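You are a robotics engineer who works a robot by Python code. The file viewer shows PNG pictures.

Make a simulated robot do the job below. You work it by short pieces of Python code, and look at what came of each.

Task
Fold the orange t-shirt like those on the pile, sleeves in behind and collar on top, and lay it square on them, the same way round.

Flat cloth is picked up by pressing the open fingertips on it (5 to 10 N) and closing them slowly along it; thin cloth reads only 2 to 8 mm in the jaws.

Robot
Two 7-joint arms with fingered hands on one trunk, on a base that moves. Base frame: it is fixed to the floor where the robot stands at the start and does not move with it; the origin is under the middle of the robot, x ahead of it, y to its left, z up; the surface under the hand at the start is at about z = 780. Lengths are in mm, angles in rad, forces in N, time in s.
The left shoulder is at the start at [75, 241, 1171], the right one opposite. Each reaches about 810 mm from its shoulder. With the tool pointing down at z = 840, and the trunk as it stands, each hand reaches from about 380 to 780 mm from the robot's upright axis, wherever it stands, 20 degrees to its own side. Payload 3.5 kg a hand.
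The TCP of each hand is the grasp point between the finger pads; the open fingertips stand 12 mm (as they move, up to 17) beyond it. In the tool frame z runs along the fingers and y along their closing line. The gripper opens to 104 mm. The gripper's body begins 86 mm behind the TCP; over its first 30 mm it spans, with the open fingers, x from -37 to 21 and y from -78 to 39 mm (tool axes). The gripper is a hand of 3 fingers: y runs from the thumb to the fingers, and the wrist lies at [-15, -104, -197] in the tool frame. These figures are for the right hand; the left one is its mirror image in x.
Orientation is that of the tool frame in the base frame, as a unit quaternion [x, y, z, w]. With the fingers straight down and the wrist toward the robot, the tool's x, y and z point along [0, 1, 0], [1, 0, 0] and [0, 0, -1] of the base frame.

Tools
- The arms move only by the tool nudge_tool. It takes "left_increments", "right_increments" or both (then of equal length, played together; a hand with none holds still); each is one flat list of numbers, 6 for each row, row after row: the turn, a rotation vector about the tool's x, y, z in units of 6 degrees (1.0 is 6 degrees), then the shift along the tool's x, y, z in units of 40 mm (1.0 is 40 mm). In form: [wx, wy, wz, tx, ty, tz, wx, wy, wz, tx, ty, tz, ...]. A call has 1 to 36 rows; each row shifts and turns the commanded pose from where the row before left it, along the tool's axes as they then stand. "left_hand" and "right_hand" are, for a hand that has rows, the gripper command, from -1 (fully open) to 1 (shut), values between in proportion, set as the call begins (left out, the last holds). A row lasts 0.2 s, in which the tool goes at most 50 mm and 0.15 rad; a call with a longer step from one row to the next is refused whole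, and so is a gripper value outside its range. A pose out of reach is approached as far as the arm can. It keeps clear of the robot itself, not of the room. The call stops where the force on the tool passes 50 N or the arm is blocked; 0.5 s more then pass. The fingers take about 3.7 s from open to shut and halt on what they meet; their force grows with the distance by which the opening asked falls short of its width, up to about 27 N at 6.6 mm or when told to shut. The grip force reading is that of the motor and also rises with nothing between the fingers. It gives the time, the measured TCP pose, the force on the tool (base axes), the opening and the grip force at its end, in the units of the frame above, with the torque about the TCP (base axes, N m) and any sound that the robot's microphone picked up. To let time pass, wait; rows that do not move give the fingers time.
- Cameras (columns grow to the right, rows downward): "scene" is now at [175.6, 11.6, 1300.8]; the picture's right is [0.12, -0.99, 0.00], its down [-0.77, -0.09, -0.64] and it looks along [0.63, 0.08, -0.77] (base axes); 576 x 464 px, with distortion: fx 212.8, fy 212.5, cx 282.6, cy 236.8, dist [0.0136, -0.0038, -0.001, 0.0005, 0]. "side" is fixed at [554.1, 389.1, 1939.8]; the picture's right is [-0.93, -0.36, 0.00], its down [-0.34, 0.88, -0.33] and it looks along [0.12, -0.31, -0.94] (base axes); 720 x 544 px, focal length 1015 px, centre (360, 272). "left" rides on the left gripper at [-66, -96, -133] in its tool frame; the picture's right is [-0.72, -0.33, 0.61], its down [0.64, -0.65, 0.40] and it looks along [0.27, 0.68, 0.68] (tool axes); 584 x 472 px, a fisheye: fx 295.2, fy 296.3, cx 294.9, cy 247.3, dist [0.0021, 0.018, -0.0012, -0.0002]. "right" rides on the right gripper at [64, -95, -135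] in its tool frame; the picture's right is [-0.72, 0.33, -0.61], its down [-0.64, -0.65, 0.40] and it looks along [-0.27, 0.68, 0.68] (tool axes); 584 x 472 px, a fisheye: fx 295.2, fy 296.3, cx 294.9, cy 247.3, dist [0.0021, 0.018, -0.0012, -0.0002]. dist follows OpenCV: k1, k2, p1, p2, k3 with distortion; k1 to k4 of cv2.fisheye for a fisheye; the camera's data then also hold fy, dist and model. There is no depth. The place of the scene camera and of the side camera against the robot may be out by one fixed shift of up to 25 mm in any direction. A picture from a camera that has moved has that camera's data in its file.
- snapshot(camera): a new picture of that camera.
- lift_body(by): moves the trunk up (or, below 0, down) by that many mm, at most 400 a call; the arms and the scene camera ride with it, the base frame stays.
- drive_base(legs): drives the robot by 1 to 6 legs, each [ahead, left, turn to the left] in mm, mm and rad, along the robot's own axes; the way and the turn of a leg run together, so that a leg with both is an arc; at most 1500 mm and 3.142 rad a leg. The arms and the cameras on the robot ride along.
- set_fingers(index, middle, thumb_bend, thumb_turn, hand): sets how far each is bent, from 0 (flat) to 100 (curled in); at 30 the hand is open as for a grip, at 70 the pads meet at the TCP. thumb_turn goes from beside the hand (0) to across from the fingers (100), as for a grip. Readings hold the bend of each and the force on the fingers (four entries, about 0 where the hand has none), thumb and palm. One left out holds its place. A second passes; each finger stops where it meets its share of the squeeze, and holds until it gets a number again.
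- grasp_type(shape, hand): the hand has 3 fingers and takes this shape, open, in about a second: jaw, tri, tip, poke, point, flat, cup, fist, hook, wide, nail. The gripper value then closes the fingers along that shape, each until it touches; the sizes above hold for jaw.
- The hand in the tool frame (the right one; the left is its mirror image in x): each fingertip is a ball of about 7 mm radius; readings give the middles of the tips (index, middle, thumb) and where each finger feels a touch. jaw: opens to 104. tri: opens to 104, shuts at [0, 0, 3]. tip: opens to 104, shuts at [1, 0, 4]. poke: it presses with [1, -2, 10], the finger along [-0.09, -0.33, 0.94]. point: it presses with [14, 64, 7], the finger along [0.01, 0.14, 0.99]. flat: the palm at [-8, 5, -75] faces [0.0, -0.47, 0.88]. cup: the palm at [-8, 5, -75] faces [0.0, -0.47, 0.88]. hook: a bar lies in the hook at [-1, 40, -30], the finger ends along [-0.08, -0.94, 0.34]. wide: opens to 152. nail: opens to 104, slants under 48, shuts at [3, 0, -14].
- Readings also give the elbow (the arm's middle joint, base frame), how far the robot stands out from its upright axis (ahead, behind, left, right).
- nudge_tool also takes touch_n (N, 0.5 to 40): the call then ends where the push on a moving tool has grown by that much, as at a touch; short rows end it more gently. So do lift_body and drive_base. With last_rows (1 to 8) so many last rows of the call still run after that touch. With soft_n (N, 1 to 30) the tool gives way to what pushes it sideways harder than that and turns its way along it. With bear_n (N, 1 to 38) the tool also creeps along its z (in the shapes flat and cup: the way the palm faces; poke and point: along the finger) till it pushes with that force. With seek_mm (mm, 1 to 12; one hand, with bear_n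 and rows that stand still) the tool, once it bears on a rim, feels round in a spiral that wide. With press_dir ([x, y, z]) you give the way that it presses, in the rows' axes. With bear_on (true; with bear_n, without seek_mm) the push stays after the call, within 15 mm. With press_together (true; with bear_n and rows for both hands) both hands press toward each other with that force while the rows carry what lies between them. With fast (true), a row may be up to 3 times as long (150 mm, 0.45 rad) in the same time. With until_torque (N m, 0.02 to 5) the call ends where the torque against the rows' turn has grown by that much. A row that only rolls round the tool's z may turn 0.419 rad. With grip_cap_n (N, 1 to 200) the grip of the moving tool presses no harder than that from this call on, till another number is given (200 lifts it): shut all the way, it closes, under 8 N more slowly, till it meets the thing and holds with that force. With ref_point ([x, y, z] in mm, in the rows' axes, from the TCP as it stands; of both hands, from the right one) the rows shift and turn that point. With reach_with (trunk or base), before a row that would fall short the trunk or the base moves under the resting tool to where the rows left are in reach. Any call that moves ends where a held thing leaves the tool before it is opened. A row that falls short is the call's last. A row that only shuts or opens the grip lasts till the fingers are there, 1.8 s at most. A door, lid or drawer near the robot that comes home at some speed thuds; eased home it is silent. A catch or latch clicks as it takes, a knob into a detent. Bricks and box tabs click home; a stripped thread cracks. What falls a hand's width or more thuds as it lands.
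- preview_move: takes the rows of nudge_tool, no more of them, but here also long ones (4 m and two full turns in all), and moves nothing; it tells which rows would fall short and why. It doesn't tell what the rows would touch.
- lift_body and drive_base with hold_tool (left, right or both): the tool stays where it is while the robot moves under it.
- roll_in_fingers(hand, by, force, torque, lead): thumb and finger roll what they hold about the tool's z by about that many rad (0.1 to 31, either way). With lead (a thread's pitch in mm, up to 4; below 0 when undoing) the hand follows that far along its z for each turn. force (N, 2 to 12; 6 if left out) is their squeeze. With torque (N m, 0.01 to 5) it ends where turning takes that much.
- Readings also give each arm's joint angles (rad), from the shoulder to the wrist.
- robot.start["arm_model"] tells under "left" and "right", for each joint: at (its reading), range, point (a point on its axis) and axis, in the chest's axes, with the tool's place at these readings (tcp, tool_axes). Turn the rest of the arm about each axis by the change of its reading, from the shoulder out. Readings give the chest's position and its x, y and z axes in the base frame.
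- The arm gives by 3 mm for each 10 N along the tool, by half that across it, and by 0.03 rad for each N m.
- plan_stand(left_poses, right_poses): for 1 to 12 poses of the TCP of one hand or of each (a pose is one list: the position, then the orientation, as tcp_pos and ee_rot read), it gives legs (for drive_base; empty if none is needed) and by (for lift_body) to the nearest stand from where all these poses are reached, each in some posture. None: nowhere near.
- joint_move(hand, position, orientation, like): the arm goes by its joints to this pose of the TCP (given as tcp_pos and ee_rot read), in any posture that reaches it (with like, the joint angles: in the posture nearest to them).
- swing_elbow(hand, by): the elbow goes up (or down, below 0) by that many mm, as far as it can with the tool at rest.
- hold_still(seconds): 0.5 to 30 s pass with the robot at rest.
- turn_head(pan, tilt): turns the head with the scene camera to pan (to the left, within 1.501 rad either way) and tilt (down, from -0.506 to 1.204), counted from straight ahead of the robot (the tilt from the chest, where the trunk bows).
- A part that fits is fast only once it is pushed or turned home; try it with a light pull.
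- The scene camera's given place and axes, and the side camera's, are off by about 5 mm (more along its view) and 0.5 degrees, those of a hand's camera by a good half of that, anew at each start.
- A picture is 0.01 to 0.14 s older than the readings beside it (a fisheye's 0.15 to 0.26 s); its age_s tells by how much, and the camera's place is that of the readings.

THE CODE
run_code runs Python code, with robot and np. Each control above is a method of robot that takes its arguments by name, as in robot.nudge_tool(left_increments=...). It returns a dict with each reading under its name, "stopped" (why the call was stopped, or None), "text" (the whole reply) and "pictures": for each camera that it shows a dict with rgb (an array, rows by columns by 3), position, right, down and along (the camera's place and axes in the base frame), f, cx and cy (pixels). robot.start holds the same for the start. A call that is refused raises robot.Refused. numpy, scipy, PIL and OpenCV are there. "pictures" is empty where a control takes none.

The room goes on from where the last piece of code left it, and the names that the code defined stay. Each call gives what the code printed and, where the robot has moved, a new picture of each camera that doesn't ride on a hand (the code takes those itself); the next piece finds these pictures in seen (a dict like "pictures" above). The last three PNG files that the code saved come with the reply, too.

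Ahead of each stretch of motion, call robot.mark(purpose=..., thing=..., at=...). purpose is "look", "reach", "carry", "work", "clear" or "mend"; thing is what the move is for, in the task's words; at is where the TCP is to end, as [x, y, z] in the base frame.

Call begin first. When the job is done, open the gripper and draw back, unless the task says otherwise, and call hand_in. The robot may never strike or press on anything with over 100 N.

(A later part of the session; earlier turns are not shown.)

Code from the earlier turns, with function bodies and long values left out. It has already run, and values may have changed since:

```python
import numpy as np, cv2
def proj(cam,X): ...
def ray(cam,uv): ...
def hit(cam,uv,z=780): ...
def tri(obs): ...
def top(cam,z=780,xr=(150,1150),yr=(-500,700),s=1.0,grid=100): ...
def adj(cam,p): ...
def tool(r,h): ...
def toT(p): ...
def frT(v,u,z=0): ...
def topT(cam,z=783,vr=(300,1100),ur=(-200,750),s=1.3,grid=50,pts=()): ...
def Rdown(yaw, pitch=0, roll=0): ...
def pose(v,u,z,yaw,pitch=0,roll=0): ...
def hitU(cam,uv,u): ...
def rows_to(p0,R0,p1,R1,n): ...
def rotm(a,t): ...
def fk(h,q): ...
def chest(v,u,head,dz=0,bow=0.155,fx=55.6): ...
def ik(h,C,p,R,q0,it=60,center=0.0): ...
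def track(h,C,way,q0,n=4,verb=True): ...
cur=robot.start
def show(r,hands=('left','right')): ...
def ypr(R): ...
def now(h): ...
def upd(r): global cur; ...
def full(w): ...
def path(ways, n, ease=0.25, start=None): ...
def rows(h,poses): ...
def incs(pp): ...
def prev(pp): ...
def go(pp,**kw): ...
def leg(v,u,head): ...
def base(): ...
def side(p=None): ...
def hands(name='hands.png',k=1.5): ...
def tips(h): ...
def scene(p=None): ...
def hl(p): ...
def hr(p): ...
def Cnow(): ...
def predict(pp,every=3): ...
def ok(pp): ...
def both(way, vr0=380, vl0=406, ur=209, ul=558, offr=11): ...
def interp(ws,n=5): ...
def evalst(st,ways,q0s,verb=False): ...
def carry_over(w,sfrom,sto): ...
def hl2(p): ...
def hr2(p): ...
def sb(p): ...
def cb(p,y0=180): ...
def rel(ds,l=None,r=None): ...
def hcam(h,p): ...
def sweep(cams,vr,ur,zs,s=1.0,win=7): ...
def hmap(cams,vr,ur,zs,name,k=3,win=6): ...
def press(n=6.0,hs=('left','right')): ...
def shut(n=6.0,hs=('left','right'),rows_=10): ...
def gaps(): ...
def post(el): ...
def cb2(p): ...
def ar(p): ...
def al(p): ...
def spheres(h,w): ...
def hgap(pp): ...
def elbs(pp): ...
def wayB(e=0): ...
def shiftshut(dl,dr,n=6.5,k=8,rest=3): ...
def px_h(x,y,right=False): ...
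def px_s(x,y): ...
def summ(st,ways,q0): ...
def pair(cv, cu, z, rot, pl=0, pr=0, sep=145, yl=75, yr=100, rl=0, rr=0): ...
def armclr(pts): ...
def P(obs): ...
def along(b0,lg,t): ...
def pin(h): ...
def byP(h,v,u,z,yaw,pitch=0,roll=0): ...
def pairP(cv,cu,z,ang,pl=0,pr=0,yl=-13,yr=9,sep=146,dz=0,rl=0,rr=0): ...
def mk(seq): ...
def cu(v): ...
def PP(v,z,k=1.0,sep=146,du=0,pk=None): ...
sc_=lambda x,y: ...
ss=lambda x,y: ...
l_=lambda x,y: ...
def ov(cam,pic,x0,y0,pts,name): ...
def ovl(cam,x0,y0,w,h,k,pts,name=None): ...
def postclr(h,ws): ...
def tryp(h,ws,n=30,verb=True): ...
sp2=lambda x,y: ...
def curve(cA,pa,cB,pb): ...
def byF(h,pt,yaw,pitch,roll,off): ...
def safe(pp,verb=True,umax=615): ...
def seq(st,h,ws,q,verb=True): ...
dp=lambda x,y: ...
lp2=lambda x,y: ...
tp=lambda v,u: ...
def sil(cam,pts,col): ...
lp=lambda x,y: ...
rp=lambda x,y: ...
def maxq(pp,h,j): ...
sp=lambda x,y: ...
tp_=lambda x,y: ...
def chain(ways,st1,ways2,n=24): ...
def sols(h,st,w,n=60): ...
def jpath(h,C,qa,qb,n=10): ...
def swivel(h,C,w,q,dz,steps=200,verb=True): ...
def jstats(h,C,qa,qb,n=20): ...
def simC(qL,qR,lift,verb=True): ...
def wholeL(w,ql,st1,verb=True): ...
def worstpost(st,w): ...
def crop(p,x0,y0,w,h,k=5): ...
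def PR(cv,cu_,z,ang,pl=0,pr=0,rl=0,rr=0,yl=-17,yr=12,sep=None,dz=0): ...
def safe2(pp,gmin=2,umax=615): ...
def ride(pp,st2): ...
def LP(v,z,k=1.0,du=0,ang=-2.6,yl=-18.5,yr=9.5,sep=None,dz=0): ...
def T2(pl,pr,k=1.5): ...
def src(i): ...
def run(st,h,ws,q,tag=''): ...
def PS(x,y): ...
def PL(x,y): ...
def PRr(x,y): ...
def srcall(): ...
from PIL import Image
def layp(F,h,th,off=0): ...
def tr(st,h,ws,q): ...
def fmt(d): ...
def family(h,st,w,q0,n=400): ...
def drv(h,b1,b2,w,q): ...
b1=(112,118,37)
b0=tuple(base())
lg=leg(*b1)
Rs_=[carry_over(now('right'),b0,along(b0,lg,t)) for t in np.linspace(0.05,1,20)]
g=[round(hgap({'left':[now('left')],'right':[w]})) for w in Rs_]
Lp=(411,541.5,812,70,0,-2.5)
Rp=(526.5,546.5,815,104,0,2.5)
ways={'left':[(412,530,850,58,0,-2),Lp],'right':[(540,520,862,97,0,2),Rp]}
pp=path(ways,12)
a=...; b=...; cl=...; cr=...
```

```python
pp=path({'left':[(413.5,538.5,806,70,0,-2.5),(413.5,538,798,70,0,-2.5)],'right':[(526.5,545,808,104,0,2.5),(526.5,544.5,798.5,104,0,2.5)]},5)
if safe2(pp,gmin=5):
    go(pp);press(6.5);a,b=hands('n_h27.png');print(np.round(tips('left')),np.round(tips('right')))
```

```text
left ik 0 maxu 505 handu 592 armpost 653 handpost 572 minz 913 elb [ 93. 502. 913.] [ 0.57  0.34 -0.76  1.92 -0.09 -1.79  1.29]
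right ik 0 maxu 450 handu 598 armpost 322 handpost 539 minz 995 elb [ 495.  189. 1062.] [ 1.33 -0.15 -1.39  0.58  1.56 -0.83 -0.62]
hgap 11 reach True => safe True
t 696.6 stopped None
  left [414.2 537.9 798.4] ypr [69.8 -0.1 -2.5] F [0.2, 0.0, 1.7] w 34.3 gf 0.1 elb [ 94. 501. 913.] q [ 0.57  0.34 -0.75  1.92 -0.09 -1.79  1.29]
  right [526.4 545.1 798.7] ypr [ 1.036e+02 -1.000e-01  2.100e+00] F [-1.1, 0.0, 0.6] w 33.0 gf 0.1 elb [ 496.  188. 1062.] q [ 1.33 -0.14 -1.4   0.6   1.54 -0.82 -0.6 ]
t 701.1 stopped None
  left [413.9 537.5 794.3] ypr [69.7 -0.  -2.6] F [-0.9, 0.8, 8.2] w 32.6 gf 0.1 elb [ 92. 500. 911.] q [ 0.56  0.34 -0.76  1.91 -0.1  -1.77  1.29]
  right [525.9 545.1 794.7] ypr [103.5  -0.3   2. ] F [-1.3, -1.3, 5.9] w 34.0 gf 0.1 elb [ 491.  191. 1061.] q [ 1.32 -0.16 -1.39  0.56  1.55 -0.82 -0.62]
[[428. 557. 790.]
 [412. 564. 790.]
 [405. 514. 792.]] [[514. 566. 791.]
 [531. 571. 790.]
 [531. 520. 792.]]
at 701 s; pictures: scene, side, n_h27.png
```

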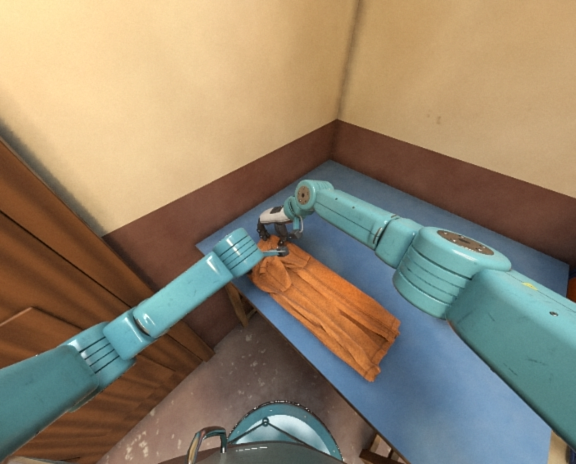

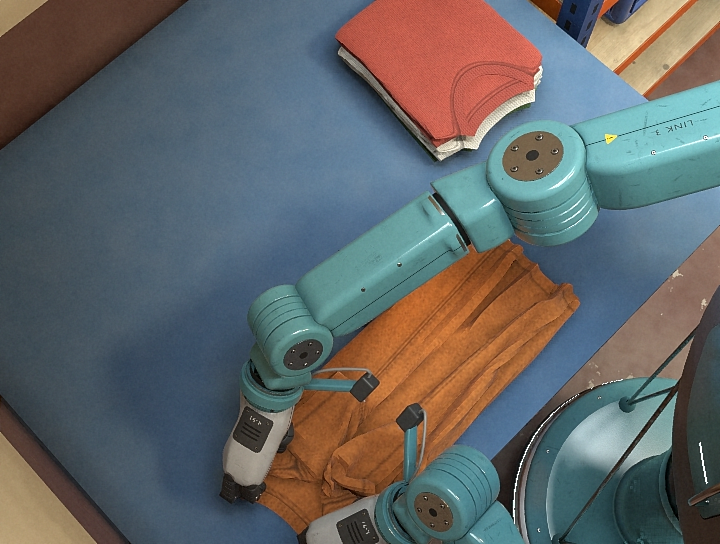

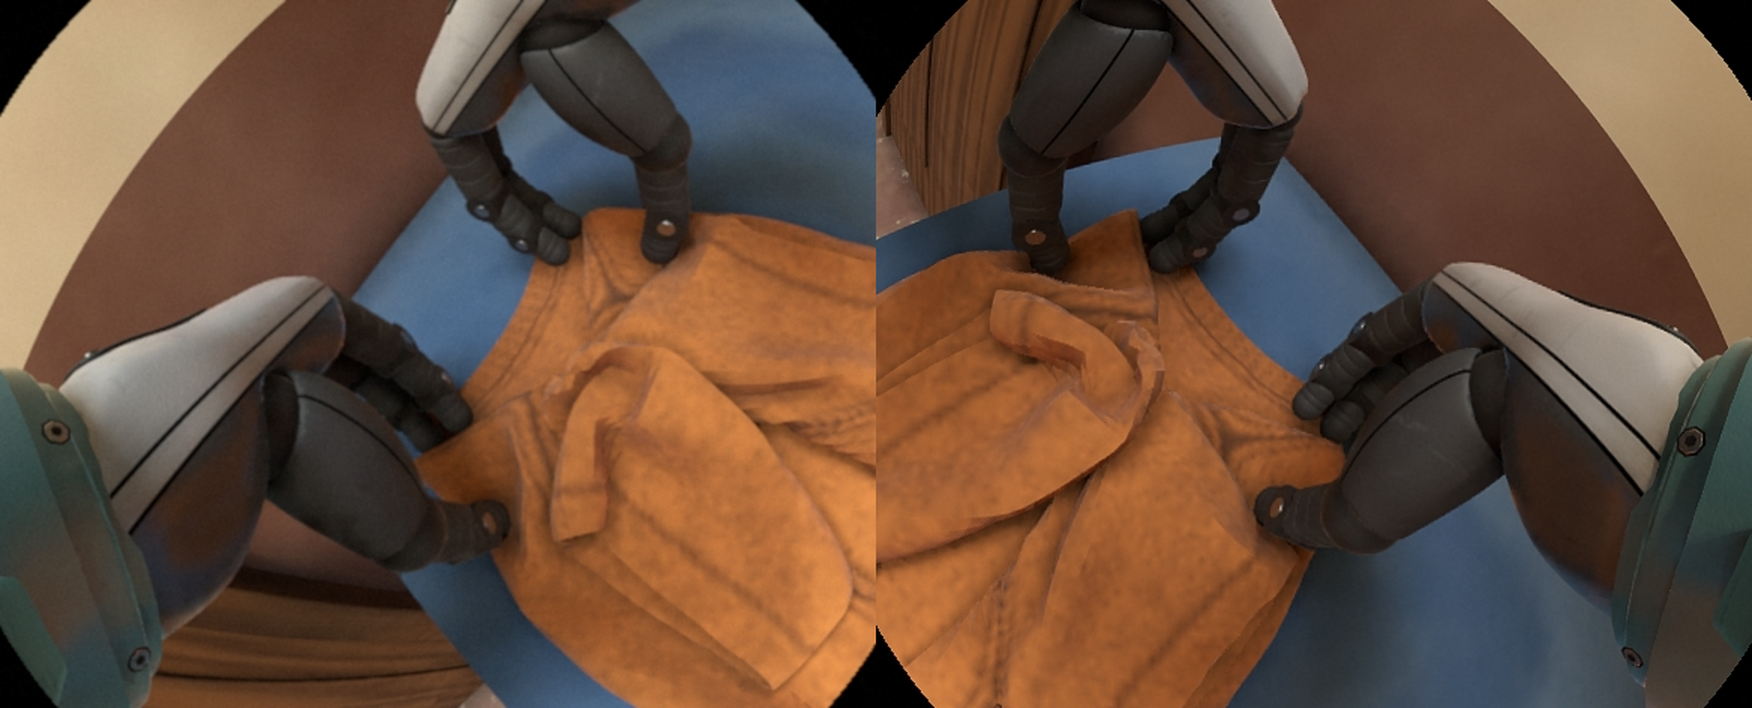

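```python
shut(6.5,rows_=8)
nL,nR=now('left'),now('right')
pp=path({'left':[(414,534,815,70,1,-2.5),(415,505,850,70,4,-2.5)],'right':[(526,541,815,103.5,1,2.3),(527,511,850,103.5,4,2.3)]},8)
print(maxq(pp,'left',5),maxq(pp,'right',3))
if safe2(pp,gmin=5):
    robot.mark(purpose='work',thing='orange t-shirt',at=[float(x) for x in frT(420,170,812)])
    go(pp);gaps();a,b=hands('n_h28.png')
    sc=robot.snapshot(camera='scene')['pictures']['scene']
    Image.fromarray(crop(sc,210,190,200,200,5)).save('n_sc28.png')
```

```text
t 704.6 stopped None
  left [414.4 536.7 794.1] ypr [69.7  0.  -2.7] F [0.9, 0.5, 6.0] w 0.0 gf 27.3 elb [ 92. 500. 911.] q [ 0.56  0.33 -0.76  1.91 -0.1  -1.77  1.29]
  right [526.  545.4 794.7] ypr [ 1.036e+02 -1.000e-01  2.000e+00] F [-0.6, -0.9, 6.8] w 0.0 gf 27.0 elb [ 491.  192. 1060.] q [ 1.32 -0.16 -1.39  0.56  1.55 -0.82 -0.63]
  left [[-5.8, -1.1, 2.6], [11.3, -0.1, 3.1], [0.3, -16.4, 2.7]] gaps [2.5 5.7]
  right [[6.0, -2.2, 3.6], [-11.4, -3.1, 1.8], [0.8, -17.7, 3.1]] gaps [2.4 5.1]
(np.float64(-1.98), np.float64(-1.78)) (np.float64(0.59), np.float64(1.12))
left ik 0 maxu 501 handu 588 armpost 615 handpost 533 minz 909 elb [117. 481. 909.] [ 0.58  0.24 -0.78  2.05 -0.24 -1.98  1.23]
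right ik 0 maxu 448 handu 597 armpost 269 handpost 492 minz 995 elb [ 556.  124. 1069.] [ 1.37  0.15 -1.42  1.12  1.45 -0.81 -0.3 ]
hgap 9 reach True => safe True
t 706.7 stopped None
  left [415.1 505.6 846.8] ypr [70.2  4.2 -2.5] F [1.2, 0.3, -0.3] w 0.0 gf 27.4 elb [117. 491. 913.] q [ 0.61  0.26 -0.83  2.05 -0.21 -1.98  1.28]
  right [527.7 510.3 846.7] ypr [103.4   4.2   2.6] F [-0.8, 0.1, 0.0] w 0.0 gf 27.0 elb [ 557.  124. 1070.] q [ 1.37  0.15 -1.44  1.12  1.48 -0.79 -0.31]
  left [[-5.8, -0.1, 2.7], [10.8, -0.7, 3.9], [-0.8, -15.0, 3.4]] gaps [1.7 4.4]
  right [[6.0, -2.2, 3.6], [-11.4, -3.1, 1.8], [0.8, -17.7, 3.1]] gaps [2.4 5.1]
at 707 s; pictures: scene, side, n_h28.png, n_sc28.png
```

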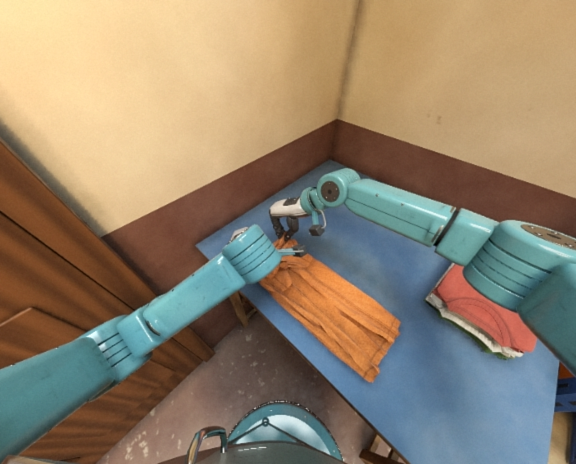

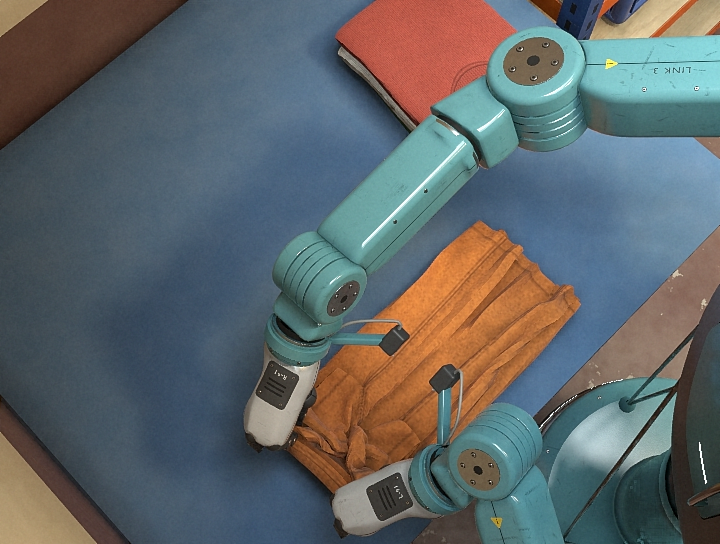

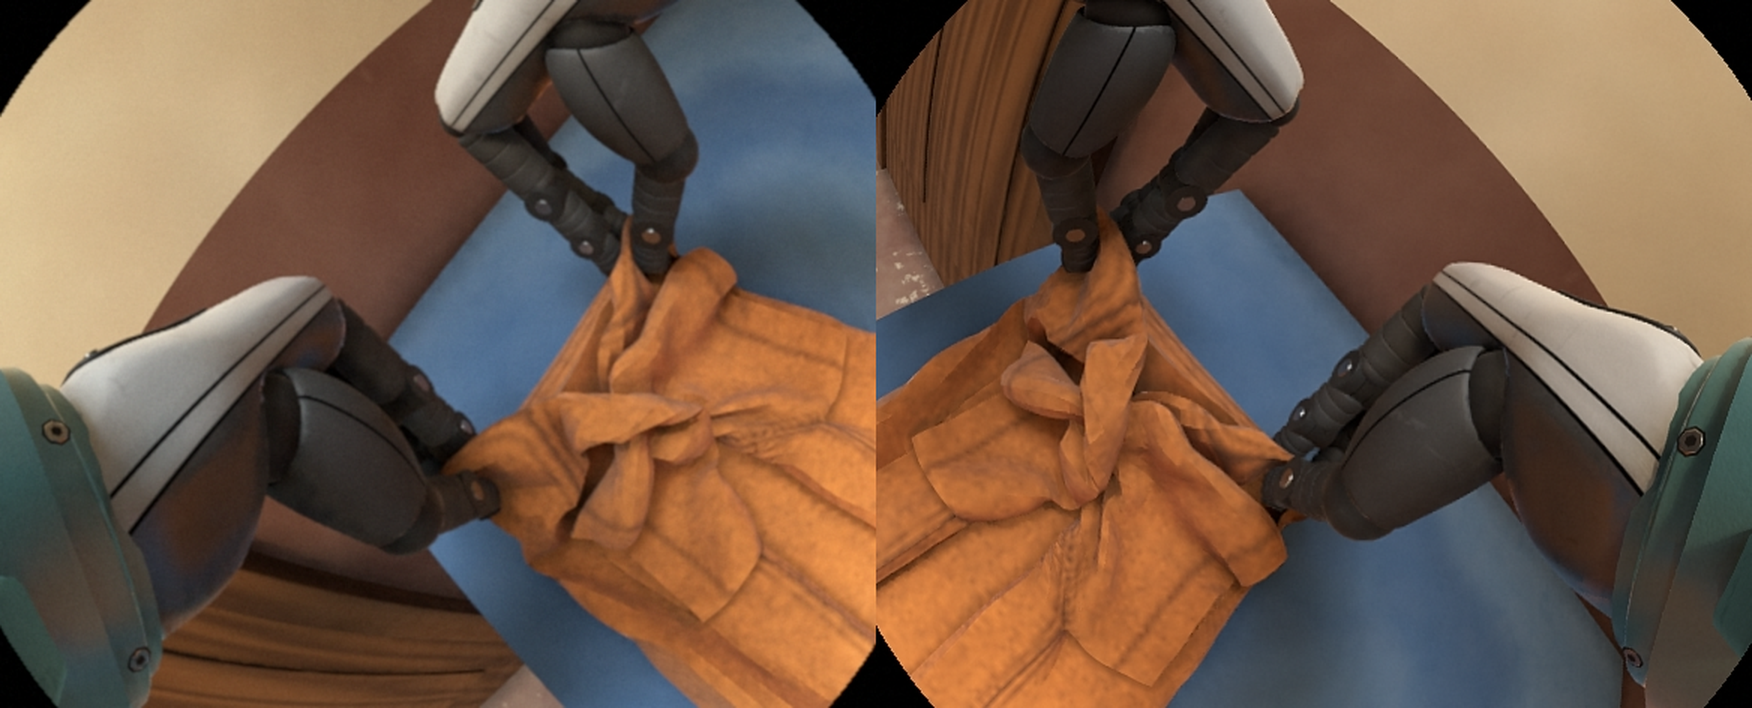

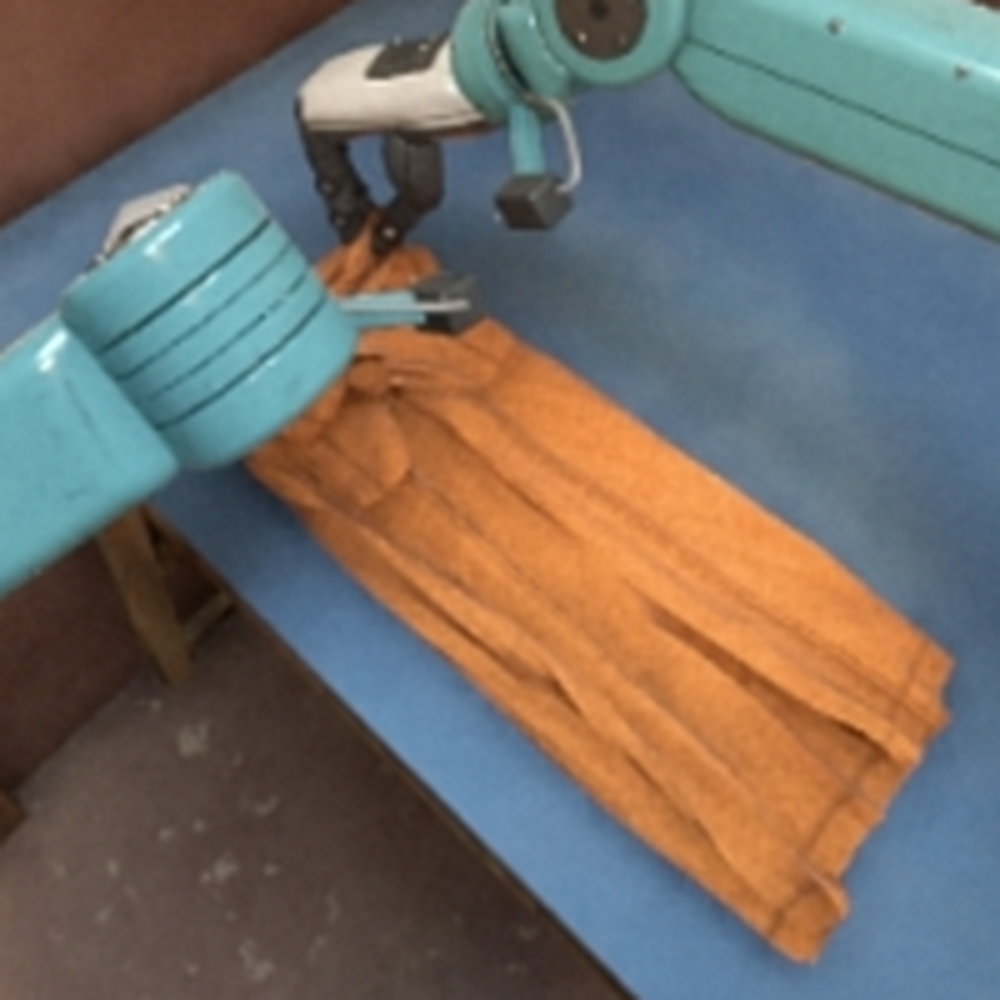

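```python
qL=np.array(cur['left_joint angles']);qR=np.array(cur['right_joint angles']);b0=tuple(base())
def CP(u,z,p,dv=0,du=3): return np.array([415+dv,u-du,z,70,p,-2.5]),np.array([527.5+dv,u+du,z,103.5,p,2.5])
for pk in (0,6,14):
  first=[(now('left'),now('right')),CP(455,890,pk*.6+2),CP(400,945,pk)]
  second=[first[-1],CP(350,955,pk,1),CP(290,935,pk,2),CP(230,880,10,3),CP(192,822,10,3)]
  for b2 in [(70,-20,35),(60,-40,35)]:
    print(pk,b2)
    for h,i,q0 in(('left',0,qL),('right',1,qR)):
        d=tr(b0,h,[p[i] for p in first],q0);q,s_=drv(h,b0,b2,first[-1][i],d['q']);d2=tr(b2,h,[p[i] for p in second],q)
        print('  ',h[0],fmt(d),d['q'].round(2),'|',s_,'|',fmt(d2))
pp=path(mk([CP(455,890,4),CP(400,945,4)]),12);safe2(pp);prev(pp)
```

```text
0 (70, -20, 35)
   l e 30 u482 p542 q2 0.24 q4 2.1-2.2 m0.03 ah294 q6 1.97 [ 0.29 -0.37 -0.69  2.2  -0.94 -1.98  0.67] | drive e27 u283 p531 | e 17 u226 p364 q2 -0.34 q4 1.7-2.0 m0.03 ah279 q6 1.80
   r e  0 u123 p170 q2 0.51 q4 1.1-1.7 m0.55 ah482 q6 0.79 [ 1.54  0.51 -1.43  1.7   1.46 -1.    0.  ] | drive e0 u44 p171 | e  0 u 44 p 90 q2 0.75 q4 0.6-1.7 m0.30 ah472 q6 0.66
0 (60, -40, 35)
   l e 30 u482 p542 q2 0.24 q4 2.1-2.2 m0.03 ah294 q6 1.97 [ 0.29 -0.37 -0.69  2.2  -0.94 -1.98  0.67] | drive e27 u283 p531 | e 10 u219 p364 q2 -0.32 q4 1.7-1.9 m0.03 ah299 q6 1.77
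   r e  0 u123 p170 q2 0.51 q4 1.1-1.7 m0.55 ah482 q6 0.79 [ 1.54  0.51 -1.43  1.7   1.46 -1.    0.  ] | drive e11 u72 p171 | e107 u 71 p197 q2 -0.02 q4 0.1-0.1 m0.03 ah610 q6 1.11
6 (70, -20, 35)
   l e 15 u482 p526 q2 0.24 q4 2.1-2.2 m0.03 ah283 q6 1.97 [ 0.3  -0.37 -0.76  2.19 -1.03 -1.98  0.67] | drive e12 u282 p519 | e  2 u223 p364 q2 -0.31 q4 1.7-2.0 m0.03 ah279 q6 1.79
   r e  0 u123 p150 q2 0.57 q4 1.1-1.8 m0.55 ah474 q6 0.79 [ 1.49  0.57 -1.4   1.76  1.44 -0.9  -0.02] | drive e0 u20 p151 | e  0 u 20 p 90 q2 0.75 q4 0.8-1.7 m0.40 ah472 q6 0.66
6 (60, -40, 35)
   l e 15 u482 p526 q2 0.24 q4 2.1-2.2 m0.03 ah283 q6 1.97 [ 0.3  -0.37 -0.76  2.19 -1.03 -1.98  0.67] | drive e11 u281 p519 | e  0 u215 p364 q2 -0.29 q4 1.7-2.0 m0.03 ah299 q6 1.75
   r e  0 u123 p150 q2 0.57 q4 1.1-1.8 m0.55 ah474 q6 0.79 [ 1.49  0.57 -1.4   1.76  1.44 -0.9  -0.02] | drive e0 u39 p151 | e  0 u 39 p100 q2 0.68 q4 0.4-1.6 m0.22 ah492 q6 0.69
14 (70, -20, 35)
   l e  0 u482 p506 q2 0.24 q4 2.1-2.2 m0.03 ah269 q6 1.97 [ 0.32 -0.34 -0.86  2.16 -1.13 -1.98  0.72] | drive e0 u288 p506 | e  0 u226 p364 q2 -0.25 q4 1.7-2.0 m0.03 ah279 q6 1.77
   r e  0 u123 p127 q2 0.65 q4 1.1-1.8 m0.55 ah465 q6 0.74 [ 1.41  0.65 -1.36  1.82  1.43 -0.76 -0.07] | drive e0 u0 p128 | e  0 u -7 p 90 q2 0.75 q4 0.9-1.7 m0.50 ah472 q6 0.66
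14 (60, -40, 35)
   l e  0 u482 p506 q2 0.24 q4 2.1-2.2 m0.03 ah269 q6 1.97 [ 0.32 -0.34 -0.86  2.16 -1.13 -1.98  0.72] | drive e0 u287 p506 | e  0 u217 p364 q2 -0.23 q4 1.7-2.0 m0.03 ah299 q6 1.73
   r e  0 u123 p127 q2 0.65 q4 1.1-1.8 m0.55 ah465 q6 0.74 [ 1.41  0.65 -1.36  1.82  1.43 -0.76 -0.07] | drive e0 u3 p128 | e  0 u  3 p 99 q2 0.68 q4 0.7-1.6 m0.38 ah492 q6 0.69
left ik 20 maxu 473 handu 550 armpost 531 handpost 436 minz 888 elb [158. 290. 904.] [ 0.3  -0.37 -0.73  2.18 -0.99 -1.98  0.68]
right ik 0 maxu 397 handu 555 armpost 156 handpost 386 minz 1038 elb [ 612.   17. 1118.] [ 1.51  0.56 -1.41  1.74  1.45 -0.93 -0.01]
hgap 15 reach True => safe True
left_increments max step 14.8 mm 0.1 deg
right_increments max step 14.8 mm 0.1 deg
every row is in reach
at 707 s; pictures: scene, side
```

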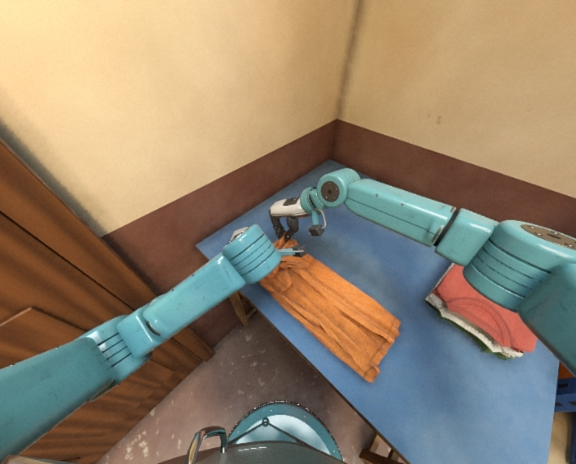

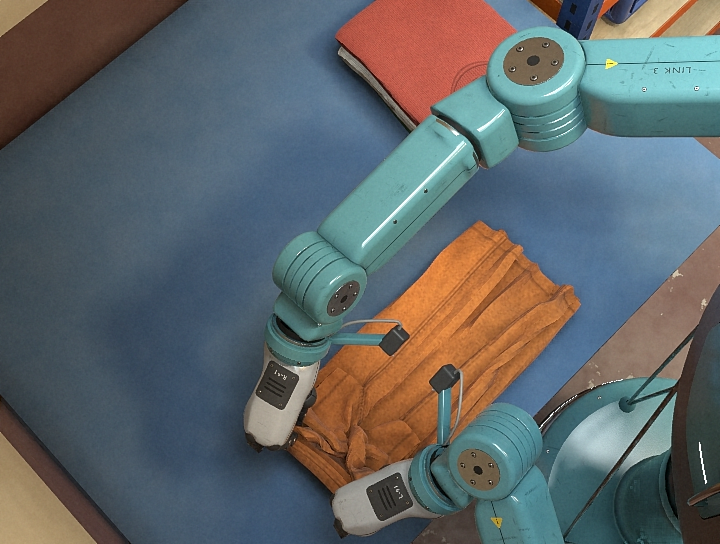

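```python
F=family('left',b0,now('left'),qL)
first=[(now('left'),now('right')),CP(455,890,5),CP(400,945,8)]
second=[first[-1],CP(350,955,8,1),CP(290,935,8,2),CP(230,880,10,3),CP(192,822,10,3)]
b2=(70,-20,35)
for f in F[::3]:
    d=tr(b0,'left',[p[0] for p in first],f[0]);q,s_=drv('left',b0,b2,first[-1][0],d['q']);d2=tr(b2,'left',[p[0] for p in second],q)
    print(f[1].round(0),f[0].round(2),fmt(d),'|',s_,'|',fmt(d2))
```

```text
[138. 292. 893.] [ 0.22 -0.35 -0.31  2.06 -0.81 -1.59  0.58] e 10 u292 p520 q2 -0.35 q4 2.1-2.2 m0.03 ah280 q6 1.59 | drive e6 u282 p516 | e  0 u221 p364 q2 -0.30 q4 1.7-2.0 m0.03 ah279 q6 1.78
[129. 330. 884.] [ 0.27 -0.22 -0.39  2.06 -0.72 -1.69  0.69] e 10 u330 p520 q2 -0.22 q4 2.1-2.2 m0.03 ah280 q6 1.69 | drive e6 u282 p516 | e  0 u221 p364 q2 -0.30 q4 1.7-2.0 m0.03 ah279 q6 1.78
[122. 368. 881.] [ 0.33 -0.1  -0.48  2.06 -0.62 -1.78  0.81] e 10 u368 p520 q2 -0.10 q4 2.1-2.2 m0.03 ah280 q6 1.78 | drive e6 u282 p516 | e  0 u221 p364 q2 -0.30 q4 1.7-2.0 m0.03 ah279 q6 1.78
[118. 405. 883.] [ 0.39  0.02 -0.57  2.06 -0.52 -1.86  0.93] e 10 u405 p520 q2 0.02 q4 2.1-2.2 m0.03 ah280 q6 1.86 | drive e6 u282 p516 | e  0 u221 p364 q2 -0.30 q4 1.7-2.0 m0.03 ah279 q6 1.78
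[116. 440. 891.] [ 0.46  0.12 -0.66  2.06 -0.41 -1.92  1.06] e 10 u440 p520 q2 0.12 q4 2.1-2.2 m0.03 ah280 q6 1.92 | drive e6 u282 p516 | e  0 u221 p364 q2 -0.30 q4 1.7-2.0 m0.03 ah279 q6 1.78
[116. 472. 902.] [ 0.55  0.22 -0.75  2.06 -0.29 -1.97  1.19] e 10 u472 p520 q2 0.22 q4 2.1-2.2 m0.03 ah280 q6 1.97 | drive e6 u282 p516 | e  0 u221 p364 q2 -0.30 q4 1.7-2.0 m0.03 ah279 q6 1.78
at 707 s; pictures: none, as the robot has not moved
```

```python
for w0,st in [(CP(500,855,12),b0),(CP(495,858,18),b0),(CP(505,850,4),(90,98,36)),(CP(495,858,12),(95,80,36))]:
    d0=tr(st,'left',[now('left'),w0[0]],qL);dr=tr(st,'right',[now('right'),w0[1]],qR);print(w0[0],st,fmt(d0),'| R',fmt(dr))
    F=family('left',st,w0[0],d0['q'])
    first=[w0,CP(455,890,12),CP(400,945,12)]
    second=[first[-1],CP(350,955,12,1),CP(290,935,12,2),CP(230,880,12,3),CP(192,822,10,3)]
    for f in F[15::4]:
        d=tr(st,'left',[p[0] for p in first],f[0]);q,s_=drv('left',st,b2,first[-1][0],d['q']);d2=tr(b2,'left',[p[0] for p in second],q)
        print('  ',f[1].round(0),f[0][5].round(2),fmt(d),d['q'][:3].round(2),'|',s_,'|',fmt(d2))
```

```text
[415.  497.  855.   70.   12.   -2.5] (np.float64(116.5), np.float64(118.4), np.float64(36.1)) e  0 u482 p592 q2 0.24 q4 2.1-2.1 m0.03 ah332 q6 1.98 | R e  0 u123 p239 q2 0.26 q4 1.1-1.3 m0.55 ah526 q6 0.68
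   [113. 465. 898.] -1.96 e  0 u465 p509 q2 0.21 q4 2.1-2.2 m0.03 ah273 q6 1.96 [ 0.31 -0.37 -0.83] | drive e0 u281 p509 | e  0 u220 p364 q2 -0.28 q4 1.7-2.0 m0.03 ah279 q6 1.76
[415.  492.  858.   70.   18.   -2.5] (np.float64(116.5), np.float64(118.4), np.float64(36.1)) e  0 u482 p577 q2 0.24 q4 2.1-2.1 m0.03 ah315 q6 1.98 | R e  0 u123 p219 q2 0.32 q4 1.1-1.3 m0.55 ah516 q6 0.59
   [108. 455. 893.] -1.93 e  0 u455 p509 q2 0.20 q4 2.1-2.2 m0.03 ah273 q6 1.93 [ 0.31 -0.37 -0.83] | drive e0 u281 p509 | e  0 u220 p364 q2 -0.28 q4 1.7-2.0 m0.03 ah279 q6 1.76
[415.  502.  850.   70.    4.   -2.5] (90, 98, 36) e  0 u477 p612 q2 0.25 q4 1.9-2.0 m0.07 ah389 q6 1.92 | R e  0 u131 p290 q2 0.04 q4 0.8-0.9 m0.43 ah572 q6 0.83
   [110. 466. 916.] -1.93 e  0 u466 p509 q2 0.22 q4 2.0-2.1 m0.03 ah307 q6 1.93 [ 0.42 -0.35 -0.75] | drive e0 u286 p509 | e  0 u234 p364 q2 -0.23 q4 1.7-2.0 m0.04 ah279 q6 1.77
   [112. 502. 939.] -1.95 e  0 u502 p509 q2 0.32 q4 2.0-2.1 m0.03 ah307 q6 1.95 [ 0.42 -0.35 -0.75] | drive e0 u286 p509 | e  0 u234 p364 q2 -0.23 q4 1.7-2.0 m0.04 ah279 q6 1.77
   [117. 533. 966.] -1.94 e  0 u570 p509 q2 0.43 q4 2.0-2.1 m0.03 ah307 q6 1.94 [ 1.83  0.12 -1.85] | drive e0 u518 p509 | e  0 u466 p364 q2 0.43 q4 1.7-2.0 m0.06 ah279 q6 1.72
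   [125. 557. 997.] -1.92 e  0 u570 p509 q2 0.46 q4 2.0-2.1 m0.03 ah307 q6 1.92 [ 1.83  0.12 -1.85] | drive e0 u518 p509 | e  0 u466 p364 q2 0.43 q4 1.7-2.0 m0.06 ah279 q6 1.72
   [ 135.  575. 1031.] -1.87 e  0 u575 p509 q2 0.50 q4 2.0-2.1 m0.03 ah307 q6 1.87 [ 1.83  0.12 -1.85] | drive e0 u518 p509 | e  0 u466 p364 q2 0.43 q4 1.7-2.0 m0.06 ah279 q6 1.72
   [ 146.  587. 1068.] -1.8 e  0 u587 p509 q2 0.51 q4 2.0-2.1 m0.03 ah307 q6 1.80 [ 1.83  0.12 -1.85] | drive e0 u518 p509 | e  0 u466 p364 q2 0.43 q4 1.7-2.0 m0.06 ah279 q6 1.72
   [ 160.  592. 1106.] -1.71 e  0 u592 p509 q2 0.49 q4 2.0-2.1 m0.03 ah307 q6 1.71 [ 1.83  0.12 -1.85] | drive e0 u518 p509 | e  0 u466 p364 q2 0.43 q4 1.7-2.0 m0.05 ah279 q6 1.72
   [ 176.  589. 1145.] -1.61 e  0 u589 p509 q2 0.45 q4 2.0-2.1 m0.03 ah307 q6 1.61 [ 1.83  0.12 -1.85] | drive e0 u518 p509 | e  0 u466 p364 q2 0.43 q4 1.7-2.0 m0.06 ah279 q6 1.72
   [ 193.  577. 1185.] -1.48 e  0 u577 p509 q2 0.37 q4 2.0-2.1 m0.13 ah307 q6 1.48 [ 1.93  0.09 -1.93] | drive e0 u508 p509 | e  0 u457 p364 q2 0.39 q4 1.7-2.0 m0.14 ah279 q6 1.64
   [ 212.  556. 1223.] -1.34 e  0 u556 p509 q2 0.26 q4 2.0-2.1 m0.24 ah307 q6 1.34 [ 2.1   0.01 -2.07] | drive e0 u483 p509 | e  0 u434 p364 q2 0.30 q4 1.7-2.0 m0.08 ah279 q6 1.49
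   [ 231.  525. 1257.] -1.18 e  0 u525 p509 q2 0.13 q4 2.0-2.1 m0.08 ah307 q6 1.18 [ 2.27 -0.09 -2.19] | drive e0 u447 p509 | e  0 u399 p364 q2 0.17 q4 1.7-2.0 m0.03 ah279 q6 1.31
[415.  492.  858.   70.   12.   -2.5] (95, 80, 36) e  0 u468 p587 q2 0.29 q4 1.9-2.0 m0.09 ah369 q6 1.89 | R e  0 u135 p256 q2 0.11 q4 0.7-1.0 m0.34 ah563 q6 0.73
   [103. 444. 910.] -1.89 e  0 u444 p509 q2 0.23 q4 2.0-2.1 m0.03 ah313 q6 1.89 [ 0.43 -0.31 -0.71] | drive e0 u282 p509 | e  0 u238 p364 q2 -0.22 q4 1.7-2.0 m0.05 ah279 q6 1.78
   [108. 481. 933.] -1.94 e  0 u481 p509 q2 0.33 q4 2.0-2.1 m0.03 ah313 q6 1.94 [ 0.43 -0.31 -0.71] | drive e0 u282 p509 | e  0 u238 p364 q2 -0.22 q4 1.7-2.0 m0.05 ah279 q6 1.78
   [115. 512. 960.] -1.96 e  0 u512 p509 q2 0.41 q4 2.0-2.1 m0.03 ah313 q6 1.96 [ 0.43 -0.31 -0.71] | drive e0 u282 p509 | e  0 u238 p364 q2 -0.22 q4 1.7-2.0 m0.05 ah279 q6 1.78
   [125. 536. 991.] -1.96 e  0 u559 p509 q2 0.47 q4 2.0-2.1 m0.03 ah313 q6 1.96 [ 1.81  0.19 -1.84] | drive e0 u516 p509 | e  0 u468 p364 q2 0.44 q4 1.7-2.0 m0.03 ah279 q6 1.74
   [ 137.  554. 1024.] -1.94 e  0 u559 p509 q2 0.50 q4 2.0-2.1 m0.03 ah313 q6 1.94 [ 1.81  0.19 -1.84] | drive e0 u516 p509 | e  0 u468 p364 q2 0.44 q4 1.7-2.0 m0.03 ah279 q6 1.74
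   [ 150.  566. 1059.] -1.89 e  0 u566 p509 q2 0.50 q4 2.0-2.1 m0.03 ah313 q6 1.89 [ 1.81  0.19 -1.84] | drive e0 u516 p509 | e  0 u468 p364 q2 0.44 q4 1.7-2.0 m0.03 ah279 q6 1.74
   [ 166.  571. 1096.] -1.83 e  0 u571 p509 q2 0.48 q4 2.0-2.1 m0.03 ah313 q6 1.83 [ 1.81  0.19 -1.84] | drive e0 u516 p509 | e  0 u468 p364 q2 0.44 q4 1.7-2.0 m0.03 ah279 q6 1.74
   [ 183.  568. 1135.] -1.74 e  0 u568 p509 q2 0.43 q4 2.0-2.1 m0.03 ah313 q6 1.74 [ 1.82  0.19 -1.85] | drive e0 u516 p509 | e  0 u468 p364 q2 0.44 q4 1.7-2.0 m0.04 ah279 q6 1.74
   [ 201.  557. 1174.] -1.63 e  0 u557 p509 q2 0.36 q4 2.0-2.1 m0.10 ah313 q6 1.63 [ 1.89  0.17 -1.91] | drive e0 u510 p509 | e  0 u462 p364 q2 0.42 q4 1.7-2.0 m0.10 ah279 q6 1.68
   [ 221.  537. 1213.] -1.51 e  0 u537 p509 q2 0.25 q4 2.0-2.1 m0.25 ah313 q6 1.51 [ 2.06  0.09 -2.05] | drive e0 u488 p509 | e  0 u442 p364 q2 0.33 q4 1.7-2.0 m0.11 ah279 q6 1.53
   [ 240.  506. 1248.] -1.36 e  0 u506 p509 q2 0.12 q4 2.0-2.1 m0.09 ah313 q6 1.36 [ 2.23 -0.01 -2.19] | drive e0 u454 p509 | e  0 u411 p364 q2 0.21 q4 1.7-2.0 m0.03 ah279 q6 1.37
at 707 s; pictures: none, as the robot has not moved
```

```python
import inspect
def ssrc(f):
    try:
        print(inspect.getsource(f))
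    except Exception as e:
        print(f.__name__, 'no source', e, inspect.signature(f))
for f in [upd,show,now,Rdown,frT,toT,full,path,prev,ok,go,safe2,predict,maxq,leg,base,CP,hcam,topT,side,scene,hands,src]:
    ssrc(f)
show()
```

```text
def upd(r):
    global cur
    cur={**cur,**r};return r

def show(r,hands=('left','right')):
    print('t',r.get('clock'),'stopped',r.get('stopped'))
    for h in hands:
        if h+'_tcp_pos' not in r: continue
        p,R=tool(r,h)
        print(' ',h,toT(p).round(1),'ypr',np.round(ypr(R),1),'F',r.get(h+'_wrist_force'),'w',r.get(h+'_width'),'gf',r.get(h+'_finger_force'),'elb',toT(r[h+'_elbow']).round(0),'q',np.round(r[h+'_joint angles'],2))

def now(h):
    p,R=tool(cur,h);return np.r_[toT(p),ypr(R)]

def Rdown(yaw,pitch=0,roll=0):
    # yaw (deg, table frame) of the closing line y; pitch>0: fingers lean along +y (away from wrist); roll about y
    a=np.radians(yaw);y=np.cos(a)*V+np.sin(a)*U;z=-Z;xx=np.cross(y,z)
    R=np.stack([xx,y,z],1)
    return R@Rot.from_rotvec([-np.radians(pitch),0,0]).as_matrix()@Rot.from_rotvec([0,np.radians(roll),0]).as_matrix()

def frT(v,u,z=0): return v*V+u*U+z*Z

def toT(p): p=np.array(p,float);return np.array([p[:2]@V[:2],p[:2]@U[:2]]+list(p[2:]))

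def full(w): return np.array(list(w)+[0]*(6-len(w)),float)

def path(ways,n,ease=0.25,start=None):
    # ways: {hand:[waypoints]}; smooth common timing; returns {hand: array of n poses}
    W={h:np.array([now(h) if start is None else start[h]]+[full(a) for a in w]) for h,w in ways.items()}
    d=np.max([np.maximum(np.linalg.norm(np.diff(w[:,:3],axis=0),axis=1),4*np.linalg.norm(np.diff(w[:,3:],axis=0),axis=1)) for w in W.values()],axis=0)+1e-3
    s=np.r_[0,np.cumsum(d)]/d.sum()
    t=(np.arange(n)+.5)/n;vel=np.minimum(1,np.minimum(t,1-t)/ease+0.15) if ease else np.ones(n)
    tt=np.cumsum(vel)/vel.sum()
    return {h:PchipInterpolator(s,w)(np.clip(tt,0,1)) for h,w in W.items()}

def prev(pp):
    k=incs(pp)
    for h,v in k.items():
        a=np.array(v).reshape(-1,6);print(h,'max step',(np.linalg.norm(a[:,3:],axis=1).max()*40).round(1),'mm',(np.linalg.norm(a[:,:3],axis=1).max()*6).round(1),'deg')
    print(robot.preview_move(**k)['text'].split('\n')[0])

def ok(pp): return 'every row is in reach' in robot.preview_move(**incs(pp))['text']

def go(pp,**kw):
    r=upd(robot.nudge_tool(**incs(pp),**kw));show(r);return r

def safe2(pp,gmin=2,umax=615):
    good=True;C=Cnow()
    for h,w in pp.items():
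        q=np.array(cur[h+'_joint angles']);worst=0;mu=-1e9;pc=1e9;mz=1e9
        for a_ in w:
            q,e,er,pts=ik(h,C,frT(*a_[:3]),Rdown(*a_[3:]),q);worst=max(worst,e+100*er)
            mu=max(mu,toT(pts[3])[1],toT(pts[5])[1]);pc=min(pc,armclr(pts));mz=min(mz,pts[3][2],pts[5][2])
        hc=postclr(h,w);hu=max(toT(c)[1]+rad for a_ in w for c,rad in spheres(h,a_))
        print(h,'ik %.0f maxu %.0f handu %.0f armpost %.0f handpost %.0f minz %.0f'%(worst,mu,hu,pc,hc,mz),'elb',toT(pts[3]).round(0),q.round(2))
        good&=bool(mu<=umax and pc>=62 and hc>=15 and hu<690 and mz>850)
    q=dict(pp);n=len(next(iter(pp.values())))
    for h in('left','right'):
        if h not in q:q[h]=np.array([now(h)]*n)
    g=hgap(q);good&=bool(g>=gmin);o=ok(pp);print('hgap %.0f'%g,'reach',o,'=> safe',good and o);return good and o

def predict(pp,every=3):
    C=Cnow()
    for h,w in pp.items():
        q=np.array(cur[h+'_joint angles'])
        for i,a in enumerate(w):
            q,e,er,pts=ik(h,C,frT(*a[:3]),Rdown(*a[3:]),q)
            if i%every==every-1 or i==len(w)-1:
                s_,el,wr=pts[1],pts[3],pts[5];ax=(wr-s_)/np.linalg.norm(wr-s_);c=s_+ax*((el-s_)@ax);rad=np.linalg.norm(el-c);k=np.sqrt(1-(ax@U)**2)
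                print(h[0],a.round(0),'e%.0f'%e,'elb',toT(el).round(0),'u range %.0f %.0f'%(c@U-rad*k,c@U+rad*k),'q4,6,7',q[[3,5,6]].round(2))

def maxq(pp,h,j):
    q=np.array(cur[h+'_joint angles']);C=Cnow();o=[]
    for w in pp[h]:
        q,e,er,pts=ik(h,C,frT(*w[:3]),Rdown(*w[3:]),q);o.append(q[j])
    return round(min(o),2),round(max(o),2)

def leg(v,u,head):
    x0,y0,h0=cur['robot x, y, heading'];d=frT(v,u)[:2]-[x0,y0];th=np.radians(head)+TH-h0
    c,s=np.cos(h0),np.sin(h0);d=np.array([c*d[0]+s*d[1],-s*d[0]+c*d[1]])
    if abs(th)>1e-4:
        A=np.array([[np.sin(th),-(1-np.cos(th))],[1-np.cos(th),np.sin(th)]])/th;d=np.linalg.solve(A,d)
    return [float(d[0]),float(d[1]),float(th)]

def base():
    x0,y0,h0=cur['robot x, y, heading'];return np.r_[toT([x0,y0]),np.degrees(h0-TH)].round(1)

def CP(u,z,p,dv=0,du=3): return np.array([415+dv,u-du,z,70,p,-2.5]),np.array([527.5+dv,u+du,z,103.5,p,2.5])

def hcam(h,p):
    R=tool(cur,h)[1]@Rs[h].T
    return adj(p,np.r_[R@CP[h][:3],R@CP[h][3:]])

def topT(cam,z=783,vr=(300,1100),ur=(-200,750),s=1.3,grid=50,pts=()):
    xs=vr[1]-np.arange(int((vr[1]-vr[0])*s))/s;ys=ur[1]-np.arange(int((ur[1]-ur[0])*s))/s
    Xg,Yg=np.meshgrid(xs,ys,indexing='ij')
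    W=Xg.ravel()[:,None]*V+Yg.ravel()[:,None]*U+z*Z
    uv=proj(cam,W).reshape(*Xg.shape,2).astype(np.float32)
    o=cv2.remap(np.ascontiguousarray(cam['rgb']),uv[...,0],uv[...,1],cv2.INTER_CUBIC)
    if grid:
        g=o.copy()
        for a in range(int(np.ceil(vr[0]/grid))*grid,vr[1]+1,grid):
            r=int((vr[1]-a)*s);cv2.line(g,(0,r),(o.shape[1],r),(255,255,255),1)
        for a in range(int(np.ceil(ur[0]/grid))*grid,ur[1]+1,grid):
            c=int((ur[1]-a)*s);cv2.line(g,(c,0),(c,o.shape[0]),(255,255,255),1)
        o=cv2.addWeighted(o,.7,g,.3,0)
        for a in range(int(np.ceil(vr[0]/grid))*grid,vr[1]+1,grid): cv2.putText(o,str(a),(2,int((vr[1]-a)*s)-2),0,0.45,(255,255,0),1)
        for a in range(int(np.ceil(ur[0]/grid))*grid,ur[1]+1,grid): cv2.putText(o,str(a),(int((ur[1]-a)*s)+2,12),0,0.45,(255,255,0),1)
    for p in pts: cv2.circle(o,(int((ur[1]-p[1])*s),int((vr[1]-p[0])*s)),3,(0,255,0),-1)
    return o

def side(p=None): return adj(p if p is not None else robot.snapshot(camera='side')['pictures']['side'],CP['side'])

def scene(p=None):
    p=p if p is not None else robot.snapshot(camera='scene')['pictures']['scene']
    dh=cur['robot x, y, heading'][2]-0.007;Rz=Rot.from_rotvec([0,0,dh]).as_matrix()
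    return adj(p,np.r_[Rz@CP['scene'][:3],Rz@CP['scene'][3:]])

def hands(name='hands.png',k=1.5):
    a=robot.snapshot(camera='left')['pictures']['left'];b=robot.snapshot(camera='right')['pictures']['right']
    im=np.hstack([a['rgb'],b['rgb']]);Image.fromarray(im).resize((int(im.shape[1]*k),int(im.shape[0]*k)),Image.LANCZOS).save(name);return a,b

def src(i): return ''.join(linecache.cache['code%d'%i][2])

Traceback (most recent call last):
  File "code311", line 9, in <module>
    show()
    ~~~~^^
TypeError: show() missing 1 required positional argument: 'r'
at 707 s; pictures: none, as the robot has not moved
```

```python
import re,linecache
keys=sorted([int(k[4:]) for k in linecache.cache if k.startswith('code') and k[4:].isdigit()])
print(keys[:3],keys[-3:])
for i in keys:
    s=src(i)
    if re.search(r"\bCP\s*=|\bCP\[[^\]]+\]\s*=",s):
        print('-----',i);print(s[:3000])
show(cur)
```

```text
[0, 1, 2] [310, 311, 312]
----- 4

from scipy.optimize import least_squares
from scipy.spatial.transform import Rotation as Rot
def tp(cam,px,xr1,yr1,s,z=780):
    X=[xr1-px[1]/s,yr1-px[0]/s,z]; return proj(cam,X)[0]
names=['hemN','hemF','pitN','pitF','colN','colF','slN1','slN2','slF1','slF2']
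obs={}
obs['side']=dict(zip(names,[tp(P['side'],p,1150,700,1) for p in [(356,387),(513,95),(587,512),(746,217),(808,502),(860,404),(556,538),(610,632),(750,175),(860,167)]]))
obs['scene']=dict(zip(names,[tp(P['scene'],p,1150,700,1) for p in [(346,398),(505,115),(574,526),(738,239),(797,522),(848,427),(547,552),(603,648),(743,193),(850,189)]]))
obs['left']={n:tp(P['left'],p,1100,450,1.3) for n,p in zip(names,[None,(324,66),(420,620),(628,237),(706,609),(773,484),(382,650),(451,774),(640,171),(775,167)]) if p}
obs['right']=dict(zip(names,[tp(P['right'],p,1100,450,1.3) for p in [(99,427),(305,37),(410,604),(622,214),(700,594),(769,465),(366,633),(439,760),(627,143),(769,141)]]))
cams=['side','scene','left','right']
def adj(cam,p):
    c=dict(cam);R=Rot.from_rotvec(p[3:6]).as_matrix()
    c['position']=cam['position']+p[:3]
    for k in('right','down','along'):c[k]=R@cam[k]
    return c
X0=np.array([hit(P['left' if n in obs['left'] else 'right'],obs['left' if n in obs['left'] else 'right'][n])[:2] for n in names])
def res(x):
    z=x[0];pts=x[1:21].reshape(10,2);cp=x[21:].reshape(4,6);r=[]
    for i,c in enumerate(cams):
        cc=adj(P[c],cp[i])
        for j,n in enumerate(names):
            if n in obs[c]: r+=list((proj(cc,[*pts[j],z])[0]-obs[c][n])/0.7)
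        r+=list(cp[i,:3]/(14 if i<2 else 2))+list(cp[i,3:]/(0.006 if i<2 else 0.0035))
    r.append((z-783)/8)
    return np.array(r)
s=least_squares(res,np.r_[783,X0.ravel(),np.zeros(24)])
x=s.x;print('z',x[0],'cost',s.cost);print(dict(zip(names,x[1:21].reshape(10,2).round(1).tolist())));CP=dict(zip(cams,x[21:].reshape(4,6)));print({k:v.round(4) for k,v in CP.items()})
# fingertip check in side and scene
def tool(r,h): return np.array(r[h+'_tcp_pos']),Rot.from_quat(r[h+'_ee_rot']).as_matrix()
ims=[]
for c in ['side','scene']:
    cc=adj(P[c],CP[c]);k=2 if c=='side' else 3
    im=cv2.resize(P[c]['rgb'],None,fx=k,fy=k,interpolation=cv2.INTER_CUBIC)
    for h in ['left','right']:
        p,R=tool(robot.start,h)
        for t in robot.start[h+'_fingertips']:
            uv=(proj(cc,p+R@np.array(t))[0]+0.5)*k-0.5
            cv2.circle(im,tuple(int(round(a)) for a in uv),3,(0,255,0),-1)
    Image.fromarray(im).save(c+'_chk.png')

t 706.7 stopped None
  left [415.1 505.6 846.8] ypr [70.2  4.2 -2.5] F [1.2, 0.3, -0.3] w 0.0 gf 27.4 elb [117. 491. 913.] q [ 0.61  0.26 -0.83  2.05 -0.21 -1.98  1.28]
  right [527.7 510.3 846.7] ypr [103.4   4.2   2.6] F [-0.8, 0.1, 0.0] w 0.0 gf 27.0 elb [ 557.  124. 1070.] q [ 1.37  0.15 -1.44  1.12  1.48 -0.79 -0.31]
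at 707 s; pictures: none, as the robot has not moved
```

```python
CPair=CP
ns=dict(globals());ns['P']=robot.start['pictures']
code=src(4).split('# fingertip check')[0]
exec(code,ns)
CP=ns['CP']
sd=side();Image.fromarray(topT(sd,z=790,vr=(300,900),ur=(-100,700),s=1.5)).save('n1_side.png')
a,b=hands('n1_hands.png')
print(base())
```

```text
z 785.7425472382157 cost 26.9825381983332
{'hemN': [747.8, 354.2], 'hemF': [1034.3, 199.2], 'pitN': [622.4, 127.2], 'pitF': [912.5, -30.5], 'colN': [631.0, -90.0], 'colF': [727.2, -141.3], 'slN1': [598.2, 157.3], 'slN2': [504.9, 104.2], 'slF1': [954.9, -35.2], 'slF2': [961.7, -141.5]}
{'side': array([-1.00855e+01,  3.52370e+00, -8.25550e+00,  6.20000e-03,
        2.40000e-03, -3.90000e-03]), 'scene': array([ 5.4073e+00,  7.0654e+00, -6.2840e-01, -4.2000e-03, -1.8000e-03,
        2.2000e-03]), 'left': array([ 3.1260e+00,  7.6150e-01,  1.0752e+00, -1.8000e-03,  1.9000e-03,
        5.0000e-04]), 'right': array([-3.0306e+00, -9.7770e-01, -1.0653e+00, -4.6000e-03,  6.0000e-03,
        2.1000e-03])}
[116.5 118.4  36.1]
at 707 s; pictures: n1_side.png, n1_hands.png
```

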